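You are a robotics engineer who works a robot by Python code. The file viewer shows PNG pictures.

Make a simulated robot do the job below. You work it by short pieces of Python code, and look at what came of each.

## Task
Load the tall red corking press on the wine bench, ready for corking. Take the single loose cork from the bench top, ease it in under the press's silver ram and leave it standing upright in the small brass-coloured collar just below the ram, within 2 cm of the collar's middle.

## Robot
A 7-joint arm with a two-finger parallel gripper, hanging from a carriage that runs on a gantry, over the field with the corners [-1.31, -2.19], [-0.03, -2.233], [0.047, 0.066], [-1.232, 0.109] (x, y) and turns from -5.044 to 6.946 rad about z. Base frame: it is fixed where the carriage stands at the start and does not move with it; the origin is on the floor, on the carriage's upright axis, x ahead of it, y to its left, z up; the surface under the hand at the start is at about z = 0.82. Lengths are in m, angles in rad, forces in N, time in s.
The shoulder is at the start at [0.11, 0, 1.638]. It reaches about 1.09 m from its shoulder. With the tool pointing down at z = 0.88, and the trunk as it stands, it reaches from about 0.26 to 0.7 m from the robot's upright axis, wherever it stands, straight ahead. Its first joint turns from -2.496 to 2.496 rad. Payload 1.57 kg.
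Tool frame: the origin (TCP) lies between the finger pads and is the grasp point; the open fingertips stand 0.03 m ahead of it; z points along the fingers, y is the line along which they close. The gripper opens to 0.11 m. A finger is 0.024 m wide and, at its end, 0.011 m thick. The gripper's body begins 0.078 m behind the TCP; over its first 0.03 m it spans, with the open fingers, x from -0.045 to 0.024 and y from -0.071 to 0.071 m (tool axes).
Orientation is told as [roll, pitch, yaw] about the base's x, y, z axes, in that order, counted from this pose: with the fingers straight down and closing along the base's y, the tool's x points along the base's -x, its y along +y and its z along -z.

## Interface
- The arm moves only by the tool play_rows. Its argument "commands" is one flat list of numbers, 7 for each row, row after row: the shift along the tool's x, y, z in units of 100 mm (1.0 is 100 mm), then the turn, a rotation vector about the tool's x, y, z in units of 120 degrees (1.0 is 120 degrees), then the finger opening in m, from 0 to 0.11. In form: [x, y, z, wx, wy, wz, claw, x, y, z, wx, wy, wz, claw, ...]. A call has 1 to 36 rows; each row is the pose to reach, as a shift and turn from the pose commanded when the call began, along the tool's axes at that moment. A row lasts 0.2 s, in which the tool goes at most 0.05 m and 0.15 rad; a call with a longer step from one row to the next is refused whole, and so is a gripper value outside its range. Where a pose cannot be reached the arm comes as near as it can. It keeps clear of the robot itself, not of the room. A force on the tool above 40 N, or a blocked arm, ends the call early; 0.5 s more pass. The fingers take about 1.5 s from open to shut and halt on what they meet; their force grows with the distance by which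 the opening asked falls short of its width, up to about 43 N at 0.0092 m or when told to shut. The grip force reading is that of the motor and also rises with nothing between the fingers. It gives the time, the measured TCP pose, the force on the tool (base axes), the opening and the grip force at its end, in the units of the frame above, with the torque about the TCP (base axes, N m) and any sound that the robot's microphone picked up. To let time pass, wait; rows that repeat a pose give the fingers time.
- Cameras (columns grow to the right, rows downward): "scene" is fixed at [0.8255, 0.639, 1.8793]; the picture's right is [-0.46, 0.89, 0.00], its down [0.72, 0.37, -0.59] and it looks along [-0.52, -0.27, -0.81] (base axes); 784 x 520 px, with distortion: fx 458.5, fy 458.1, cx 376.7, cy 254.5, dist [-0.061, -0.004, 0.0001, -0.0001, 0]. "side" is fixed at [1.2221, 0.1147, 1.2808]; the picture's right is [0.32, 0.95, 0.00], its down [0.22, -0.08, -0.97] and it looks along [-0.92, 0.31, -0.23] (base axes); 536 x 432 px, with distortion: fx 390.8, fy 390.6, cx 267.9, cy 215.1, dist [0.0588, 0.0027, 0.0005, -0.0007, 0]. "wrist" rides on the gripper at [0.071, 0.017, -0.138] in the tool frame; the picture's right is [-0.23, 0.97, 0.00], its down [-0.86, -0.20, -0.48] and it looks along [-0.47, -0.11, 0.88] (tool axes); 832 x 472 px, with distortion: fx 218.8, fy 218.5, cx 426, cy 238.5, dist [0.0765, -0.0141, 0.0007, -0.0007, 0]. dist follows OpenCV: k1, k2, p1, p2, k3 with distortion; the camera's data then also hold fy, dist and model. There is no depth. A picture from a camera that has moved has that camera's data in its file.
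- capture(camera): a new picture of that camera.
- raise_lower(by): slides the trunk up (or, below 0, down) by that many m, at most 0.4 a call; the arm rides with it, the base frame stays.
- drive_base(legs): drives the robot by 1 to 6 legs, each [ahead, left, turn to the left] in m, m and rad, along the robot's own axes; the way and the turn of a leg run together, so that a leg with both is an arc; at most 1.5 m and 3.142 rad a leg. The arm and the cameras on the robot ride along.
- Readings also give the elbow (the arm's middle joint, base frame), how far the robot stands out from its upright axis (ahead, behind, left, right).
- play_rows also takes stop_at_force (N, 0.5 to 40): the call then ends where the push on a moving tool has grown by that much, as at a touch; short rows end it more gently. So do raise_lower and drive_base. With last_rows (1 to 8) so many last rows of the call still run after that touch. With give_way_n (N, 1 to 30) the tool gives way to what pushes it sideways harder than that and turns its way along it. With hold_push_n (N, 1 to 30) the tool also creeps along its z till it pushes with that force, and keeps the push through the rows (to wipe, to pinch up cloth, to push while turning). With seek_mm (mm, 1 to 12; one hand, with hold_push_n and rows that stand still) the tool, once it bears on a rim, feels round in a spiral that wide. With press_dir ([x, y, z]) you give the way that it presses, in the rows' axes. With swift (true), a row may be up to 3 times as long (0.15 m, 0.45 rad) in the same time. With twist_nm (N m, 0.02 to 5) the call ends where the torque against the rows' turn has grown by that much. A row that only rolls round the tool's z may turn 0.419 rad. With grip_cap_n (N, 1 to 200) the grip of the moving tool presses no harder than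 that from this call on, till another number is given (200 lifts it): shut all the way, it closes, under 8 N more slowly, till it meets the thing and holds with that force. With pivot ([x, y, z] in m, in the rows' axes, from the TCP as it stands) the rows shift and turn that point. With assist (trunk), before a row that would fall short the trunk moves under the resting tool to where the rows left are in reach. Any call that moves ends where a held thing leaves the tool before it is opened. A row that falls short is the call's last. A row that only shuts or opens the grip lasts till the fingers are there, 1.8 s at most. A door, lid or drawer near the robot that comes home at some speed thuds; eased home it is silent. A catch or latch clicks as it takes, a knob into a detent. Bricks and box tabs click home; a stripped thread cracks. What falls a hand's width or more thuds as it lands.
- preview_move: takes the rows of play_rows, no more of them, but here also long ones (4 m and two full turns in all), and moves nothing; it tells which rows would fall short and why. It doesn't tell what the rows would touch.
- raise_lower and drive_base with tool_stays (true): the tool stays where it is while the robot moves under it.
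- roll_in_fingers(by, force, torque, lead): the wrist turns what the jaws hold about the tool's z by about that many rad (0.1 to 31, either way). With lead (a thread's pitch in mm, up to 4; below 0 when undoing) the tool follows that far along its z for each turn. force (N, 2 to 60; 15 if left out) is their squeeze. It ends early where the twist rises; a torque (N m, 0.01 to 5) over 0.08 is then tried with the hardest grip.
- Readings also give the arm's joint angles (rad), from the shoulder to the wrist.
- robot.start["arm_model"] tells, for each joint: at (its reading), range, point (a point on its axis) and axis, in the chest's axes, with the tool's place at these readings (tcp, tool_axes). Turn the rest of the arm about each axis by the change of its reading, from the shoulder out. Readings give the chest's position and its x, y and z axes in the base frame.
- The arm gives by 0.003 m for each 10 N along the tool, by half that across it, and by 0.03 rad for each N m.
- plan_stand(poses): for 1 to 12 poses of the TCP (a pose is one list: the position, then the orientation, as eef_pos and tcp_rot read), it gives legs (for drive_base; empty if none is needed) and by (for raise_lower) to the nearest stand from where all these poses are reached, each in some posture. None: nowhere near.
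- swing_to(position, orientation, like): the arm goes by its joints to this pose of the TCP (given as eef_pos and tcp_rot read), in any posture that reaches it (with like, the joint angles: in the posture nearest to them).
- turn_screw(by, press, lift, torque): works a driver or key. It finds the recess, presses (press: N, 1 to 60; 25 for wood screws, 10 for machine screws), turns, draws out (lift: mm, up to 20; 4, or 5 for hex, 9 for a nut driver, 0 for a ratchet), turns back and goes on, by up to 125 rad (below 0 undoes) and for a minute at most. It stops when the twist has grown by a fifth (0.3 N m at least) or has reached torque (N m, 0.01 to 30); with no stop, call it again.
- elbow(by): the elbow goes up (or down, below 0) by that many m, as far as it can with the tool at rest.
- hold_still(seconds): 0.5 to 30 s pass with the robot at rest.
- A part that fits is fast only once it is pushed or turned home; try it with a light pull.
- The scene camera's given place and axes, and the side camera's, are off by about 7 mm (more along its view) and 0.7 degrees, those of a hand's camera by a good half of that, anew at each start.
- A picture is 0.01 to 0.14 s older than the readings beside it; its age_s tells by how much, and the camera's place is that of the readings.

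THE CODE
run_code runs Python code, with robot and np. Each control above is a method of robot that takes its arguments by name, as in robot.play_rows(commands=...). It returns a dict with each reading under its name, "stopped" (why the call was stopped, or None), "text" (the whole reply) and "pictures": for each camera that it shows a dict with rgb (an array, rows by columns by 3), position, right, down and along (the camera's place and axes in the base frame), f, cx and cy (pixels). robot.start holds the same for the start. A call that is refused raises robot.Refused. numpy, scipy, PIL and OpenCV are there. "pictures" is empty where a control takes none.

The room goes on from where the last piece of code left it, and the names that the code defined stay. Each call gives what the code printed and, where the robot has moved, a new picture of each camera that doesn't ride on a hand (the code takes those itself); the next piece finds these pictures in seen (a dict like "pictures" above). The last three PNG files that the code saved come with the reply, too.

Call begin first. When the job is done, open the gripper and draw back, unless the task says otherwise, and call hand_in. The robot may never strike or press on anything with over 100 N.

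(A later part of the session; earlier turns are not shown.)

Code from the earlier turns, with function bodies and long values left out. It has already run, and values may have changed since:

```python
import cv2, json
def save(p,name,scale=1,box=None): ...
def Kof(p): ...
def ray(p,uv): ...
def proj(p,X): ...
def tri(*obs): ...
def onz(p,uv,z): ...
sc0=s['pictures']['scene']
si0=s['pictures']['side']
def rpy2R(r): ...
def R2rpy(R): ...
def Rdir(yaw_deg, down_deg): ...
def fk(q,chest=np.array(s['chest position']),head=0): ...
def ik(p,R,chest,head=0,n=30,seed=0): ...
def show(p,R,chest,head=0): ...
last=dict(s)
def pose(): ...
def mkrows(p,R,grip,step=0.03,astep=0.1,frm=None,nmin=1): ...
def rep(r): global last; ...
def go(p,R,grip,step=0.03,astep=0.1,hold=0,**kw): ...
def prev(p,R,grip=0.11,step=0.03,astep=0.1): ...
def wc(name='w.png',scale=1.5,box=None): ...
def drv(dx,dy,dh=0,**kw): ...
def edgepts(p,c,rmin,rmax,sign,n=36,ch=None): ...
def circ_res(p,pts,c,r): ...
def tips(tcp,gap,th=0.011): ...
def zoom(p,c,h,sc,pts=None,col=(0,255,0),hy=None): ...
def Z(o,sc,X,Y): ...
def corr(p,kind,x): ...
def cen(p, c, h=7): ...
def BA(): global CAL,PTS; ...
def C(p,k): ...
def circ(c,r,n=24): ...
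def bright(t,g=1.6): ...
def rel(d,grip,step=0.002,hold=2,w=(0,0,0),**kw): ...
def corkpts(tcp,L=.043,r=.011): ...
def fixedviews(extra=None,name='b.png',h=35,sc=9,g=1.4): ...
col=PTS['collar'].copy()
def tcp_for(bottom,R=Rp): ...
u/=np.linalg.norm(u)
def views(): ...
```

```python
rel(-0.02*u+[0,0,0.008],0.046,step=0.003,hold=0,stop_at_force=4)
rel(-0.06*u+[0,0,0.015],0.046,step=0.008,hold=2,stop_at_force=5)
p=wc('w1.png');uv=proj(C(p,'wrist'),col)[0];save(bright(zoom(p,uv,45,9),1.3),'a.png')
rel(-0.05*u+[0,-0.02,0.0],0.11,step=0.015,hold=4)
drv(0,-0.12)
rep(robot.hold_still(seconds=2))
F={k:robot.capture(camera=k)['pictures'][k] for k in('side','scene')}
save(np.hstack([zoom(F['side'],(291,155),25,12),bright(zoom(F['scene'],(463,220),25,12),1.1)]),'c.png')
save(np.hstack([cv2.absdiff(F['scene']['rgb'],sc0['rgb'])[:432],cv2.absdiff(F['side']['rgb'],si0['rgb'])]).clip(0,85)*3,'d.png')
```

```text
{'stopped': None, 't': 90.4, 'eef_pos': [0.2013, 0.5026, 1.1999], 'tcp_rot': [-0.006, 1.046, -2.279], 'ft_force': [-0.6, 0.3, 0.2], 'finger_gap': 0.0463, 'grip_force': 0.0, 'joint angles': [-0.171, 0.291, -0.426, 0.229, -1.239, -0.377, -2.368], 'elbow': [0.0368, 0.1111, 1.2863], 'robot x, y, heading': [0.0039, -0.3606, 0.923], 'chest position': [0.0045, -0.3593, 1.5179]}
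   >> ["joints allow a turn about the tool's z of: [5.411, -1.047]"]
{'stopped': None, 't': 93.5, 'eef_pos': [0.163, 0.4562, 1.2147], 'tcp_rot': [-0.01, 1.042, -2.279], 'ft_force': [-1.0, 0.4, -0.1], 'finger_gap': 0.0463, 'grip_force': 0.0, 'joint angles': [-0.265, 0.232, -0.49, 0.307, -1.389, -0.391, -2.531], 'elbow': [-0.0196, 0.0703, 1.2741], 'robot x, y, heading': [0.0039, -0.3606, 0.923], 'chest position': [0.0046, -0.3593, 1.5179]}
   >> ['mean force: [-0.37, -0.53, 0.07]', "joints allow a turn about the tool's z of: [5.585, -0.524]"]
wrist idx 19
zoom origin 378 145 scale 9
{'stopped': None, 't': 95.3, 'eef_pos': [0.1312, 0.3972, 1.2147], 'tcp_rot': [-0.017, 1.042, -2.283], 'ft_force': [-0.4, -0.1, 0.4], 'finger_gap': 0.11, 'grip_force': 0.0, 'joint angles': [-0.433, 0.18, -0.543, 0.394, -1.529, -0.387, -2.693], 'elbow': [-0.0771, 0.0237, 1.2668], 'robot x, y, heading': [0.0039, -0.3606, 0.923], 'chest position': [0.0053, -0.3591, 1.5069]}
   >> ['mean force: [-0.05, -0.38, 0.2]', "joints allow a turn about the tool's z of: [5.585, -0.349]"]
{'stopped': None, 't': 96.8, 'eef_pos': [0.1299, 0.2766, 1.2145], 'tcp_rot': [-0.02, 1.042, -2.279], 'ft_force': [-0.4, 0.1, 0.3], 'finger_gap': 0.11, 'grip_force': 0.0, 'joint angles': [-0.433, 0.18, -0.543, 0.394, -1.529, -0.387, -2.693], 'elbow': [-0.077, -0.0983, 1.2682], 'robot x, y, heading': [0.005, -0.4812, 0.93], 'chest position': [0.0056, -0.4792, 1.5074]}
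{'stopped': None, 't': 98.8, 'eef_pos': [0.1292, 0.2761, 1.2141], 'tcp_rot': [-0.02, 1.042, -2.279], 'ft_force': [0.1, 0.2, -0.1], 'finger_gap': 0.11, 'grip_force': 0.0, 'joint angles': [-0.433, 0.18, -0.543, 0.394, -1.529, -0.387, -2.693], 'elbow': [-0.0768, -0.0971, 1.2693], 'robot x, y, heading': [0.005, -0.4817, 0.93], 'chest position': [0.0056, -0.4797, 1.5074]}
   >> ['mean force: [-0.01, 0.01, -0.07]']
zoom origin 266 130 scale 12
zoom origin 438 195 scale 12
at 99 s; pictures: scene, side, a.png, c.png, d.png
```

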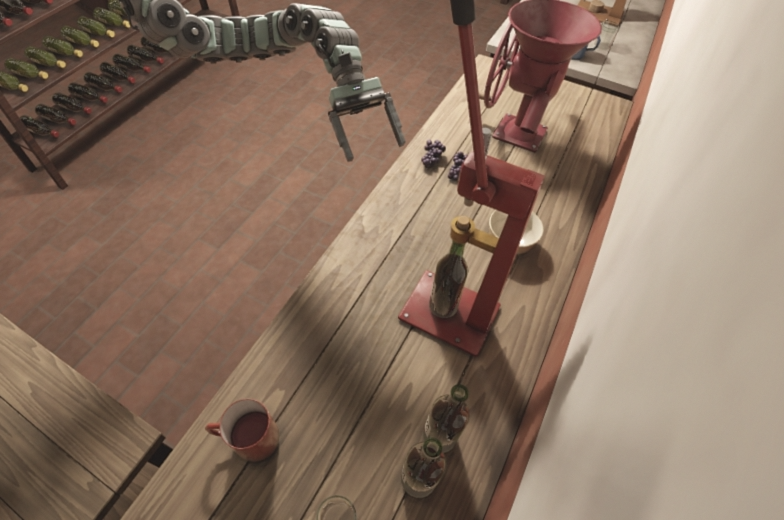

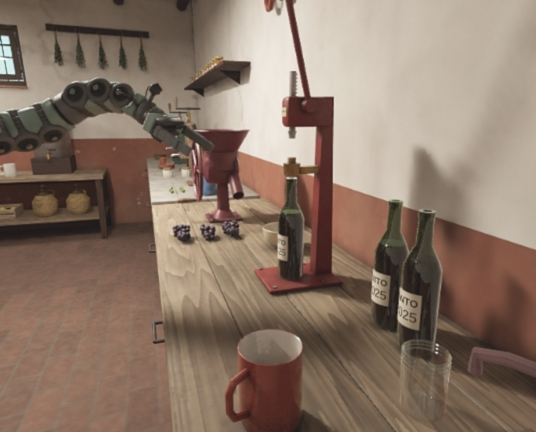

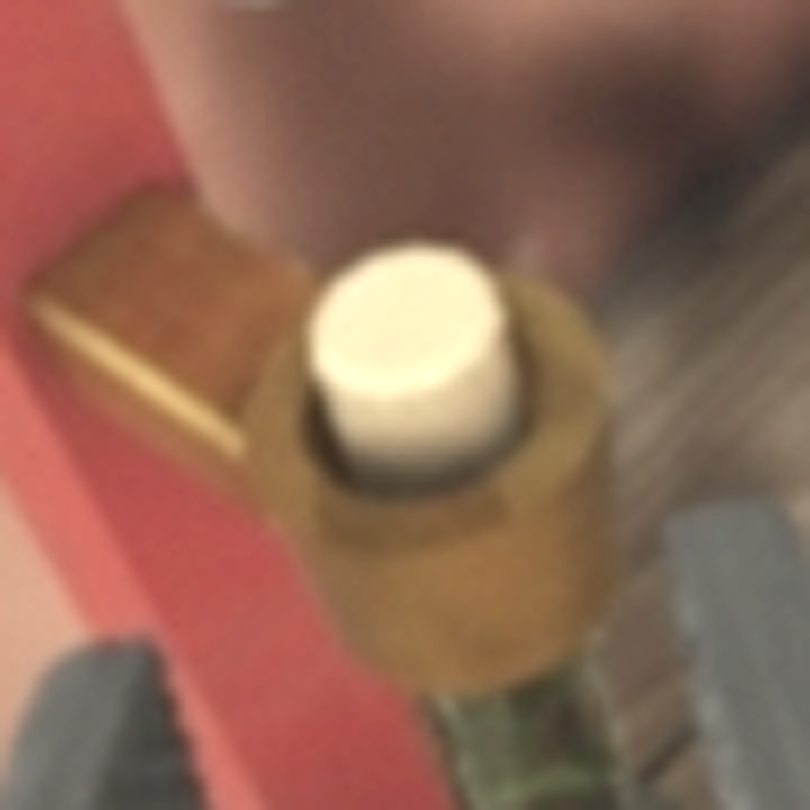

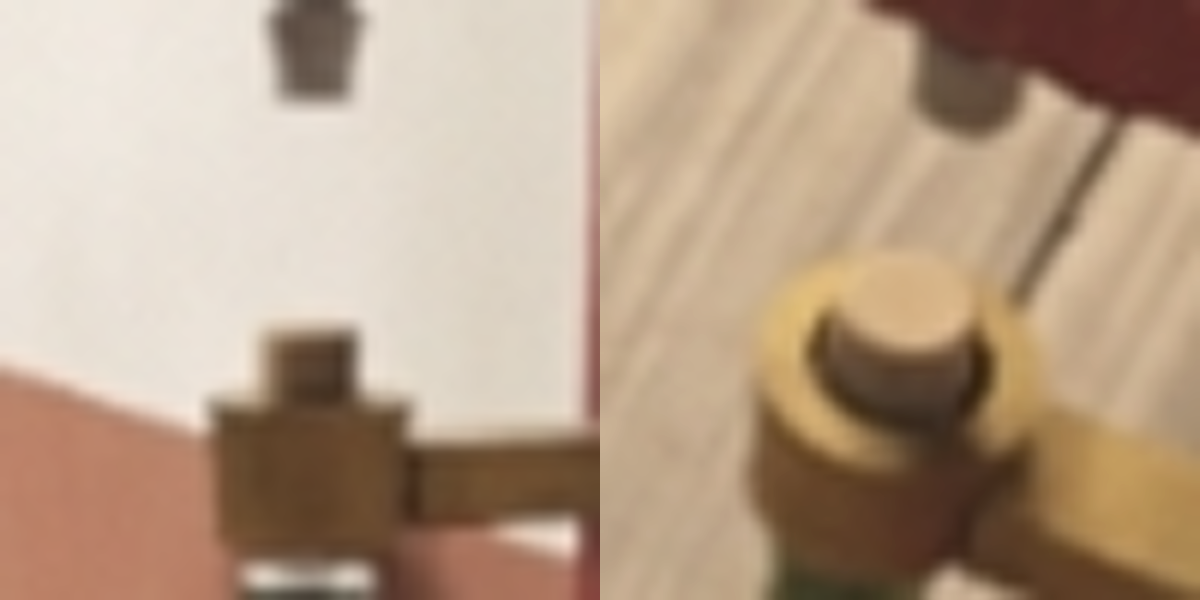

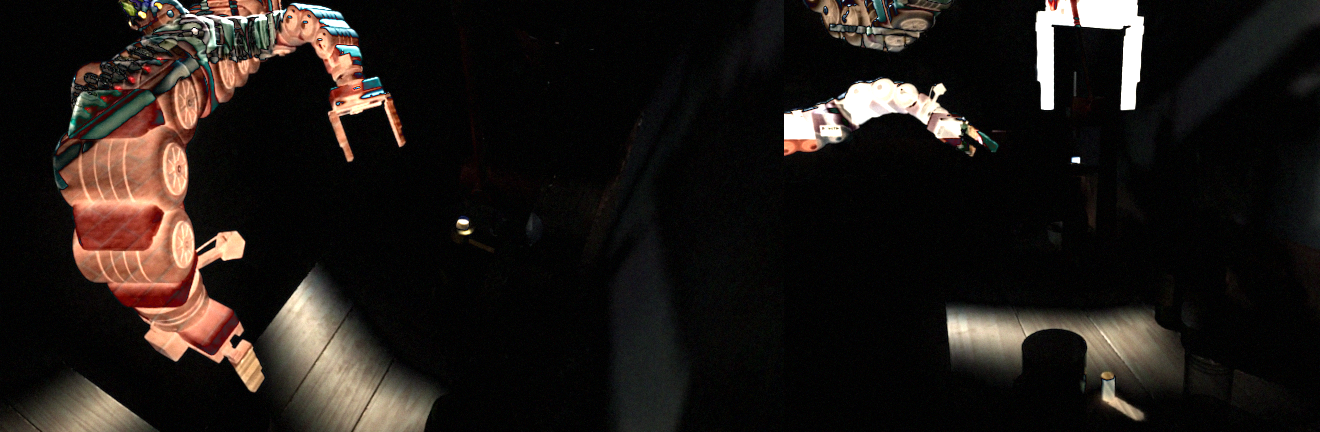

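Request:
hand_in()

```text
Handed in.
```

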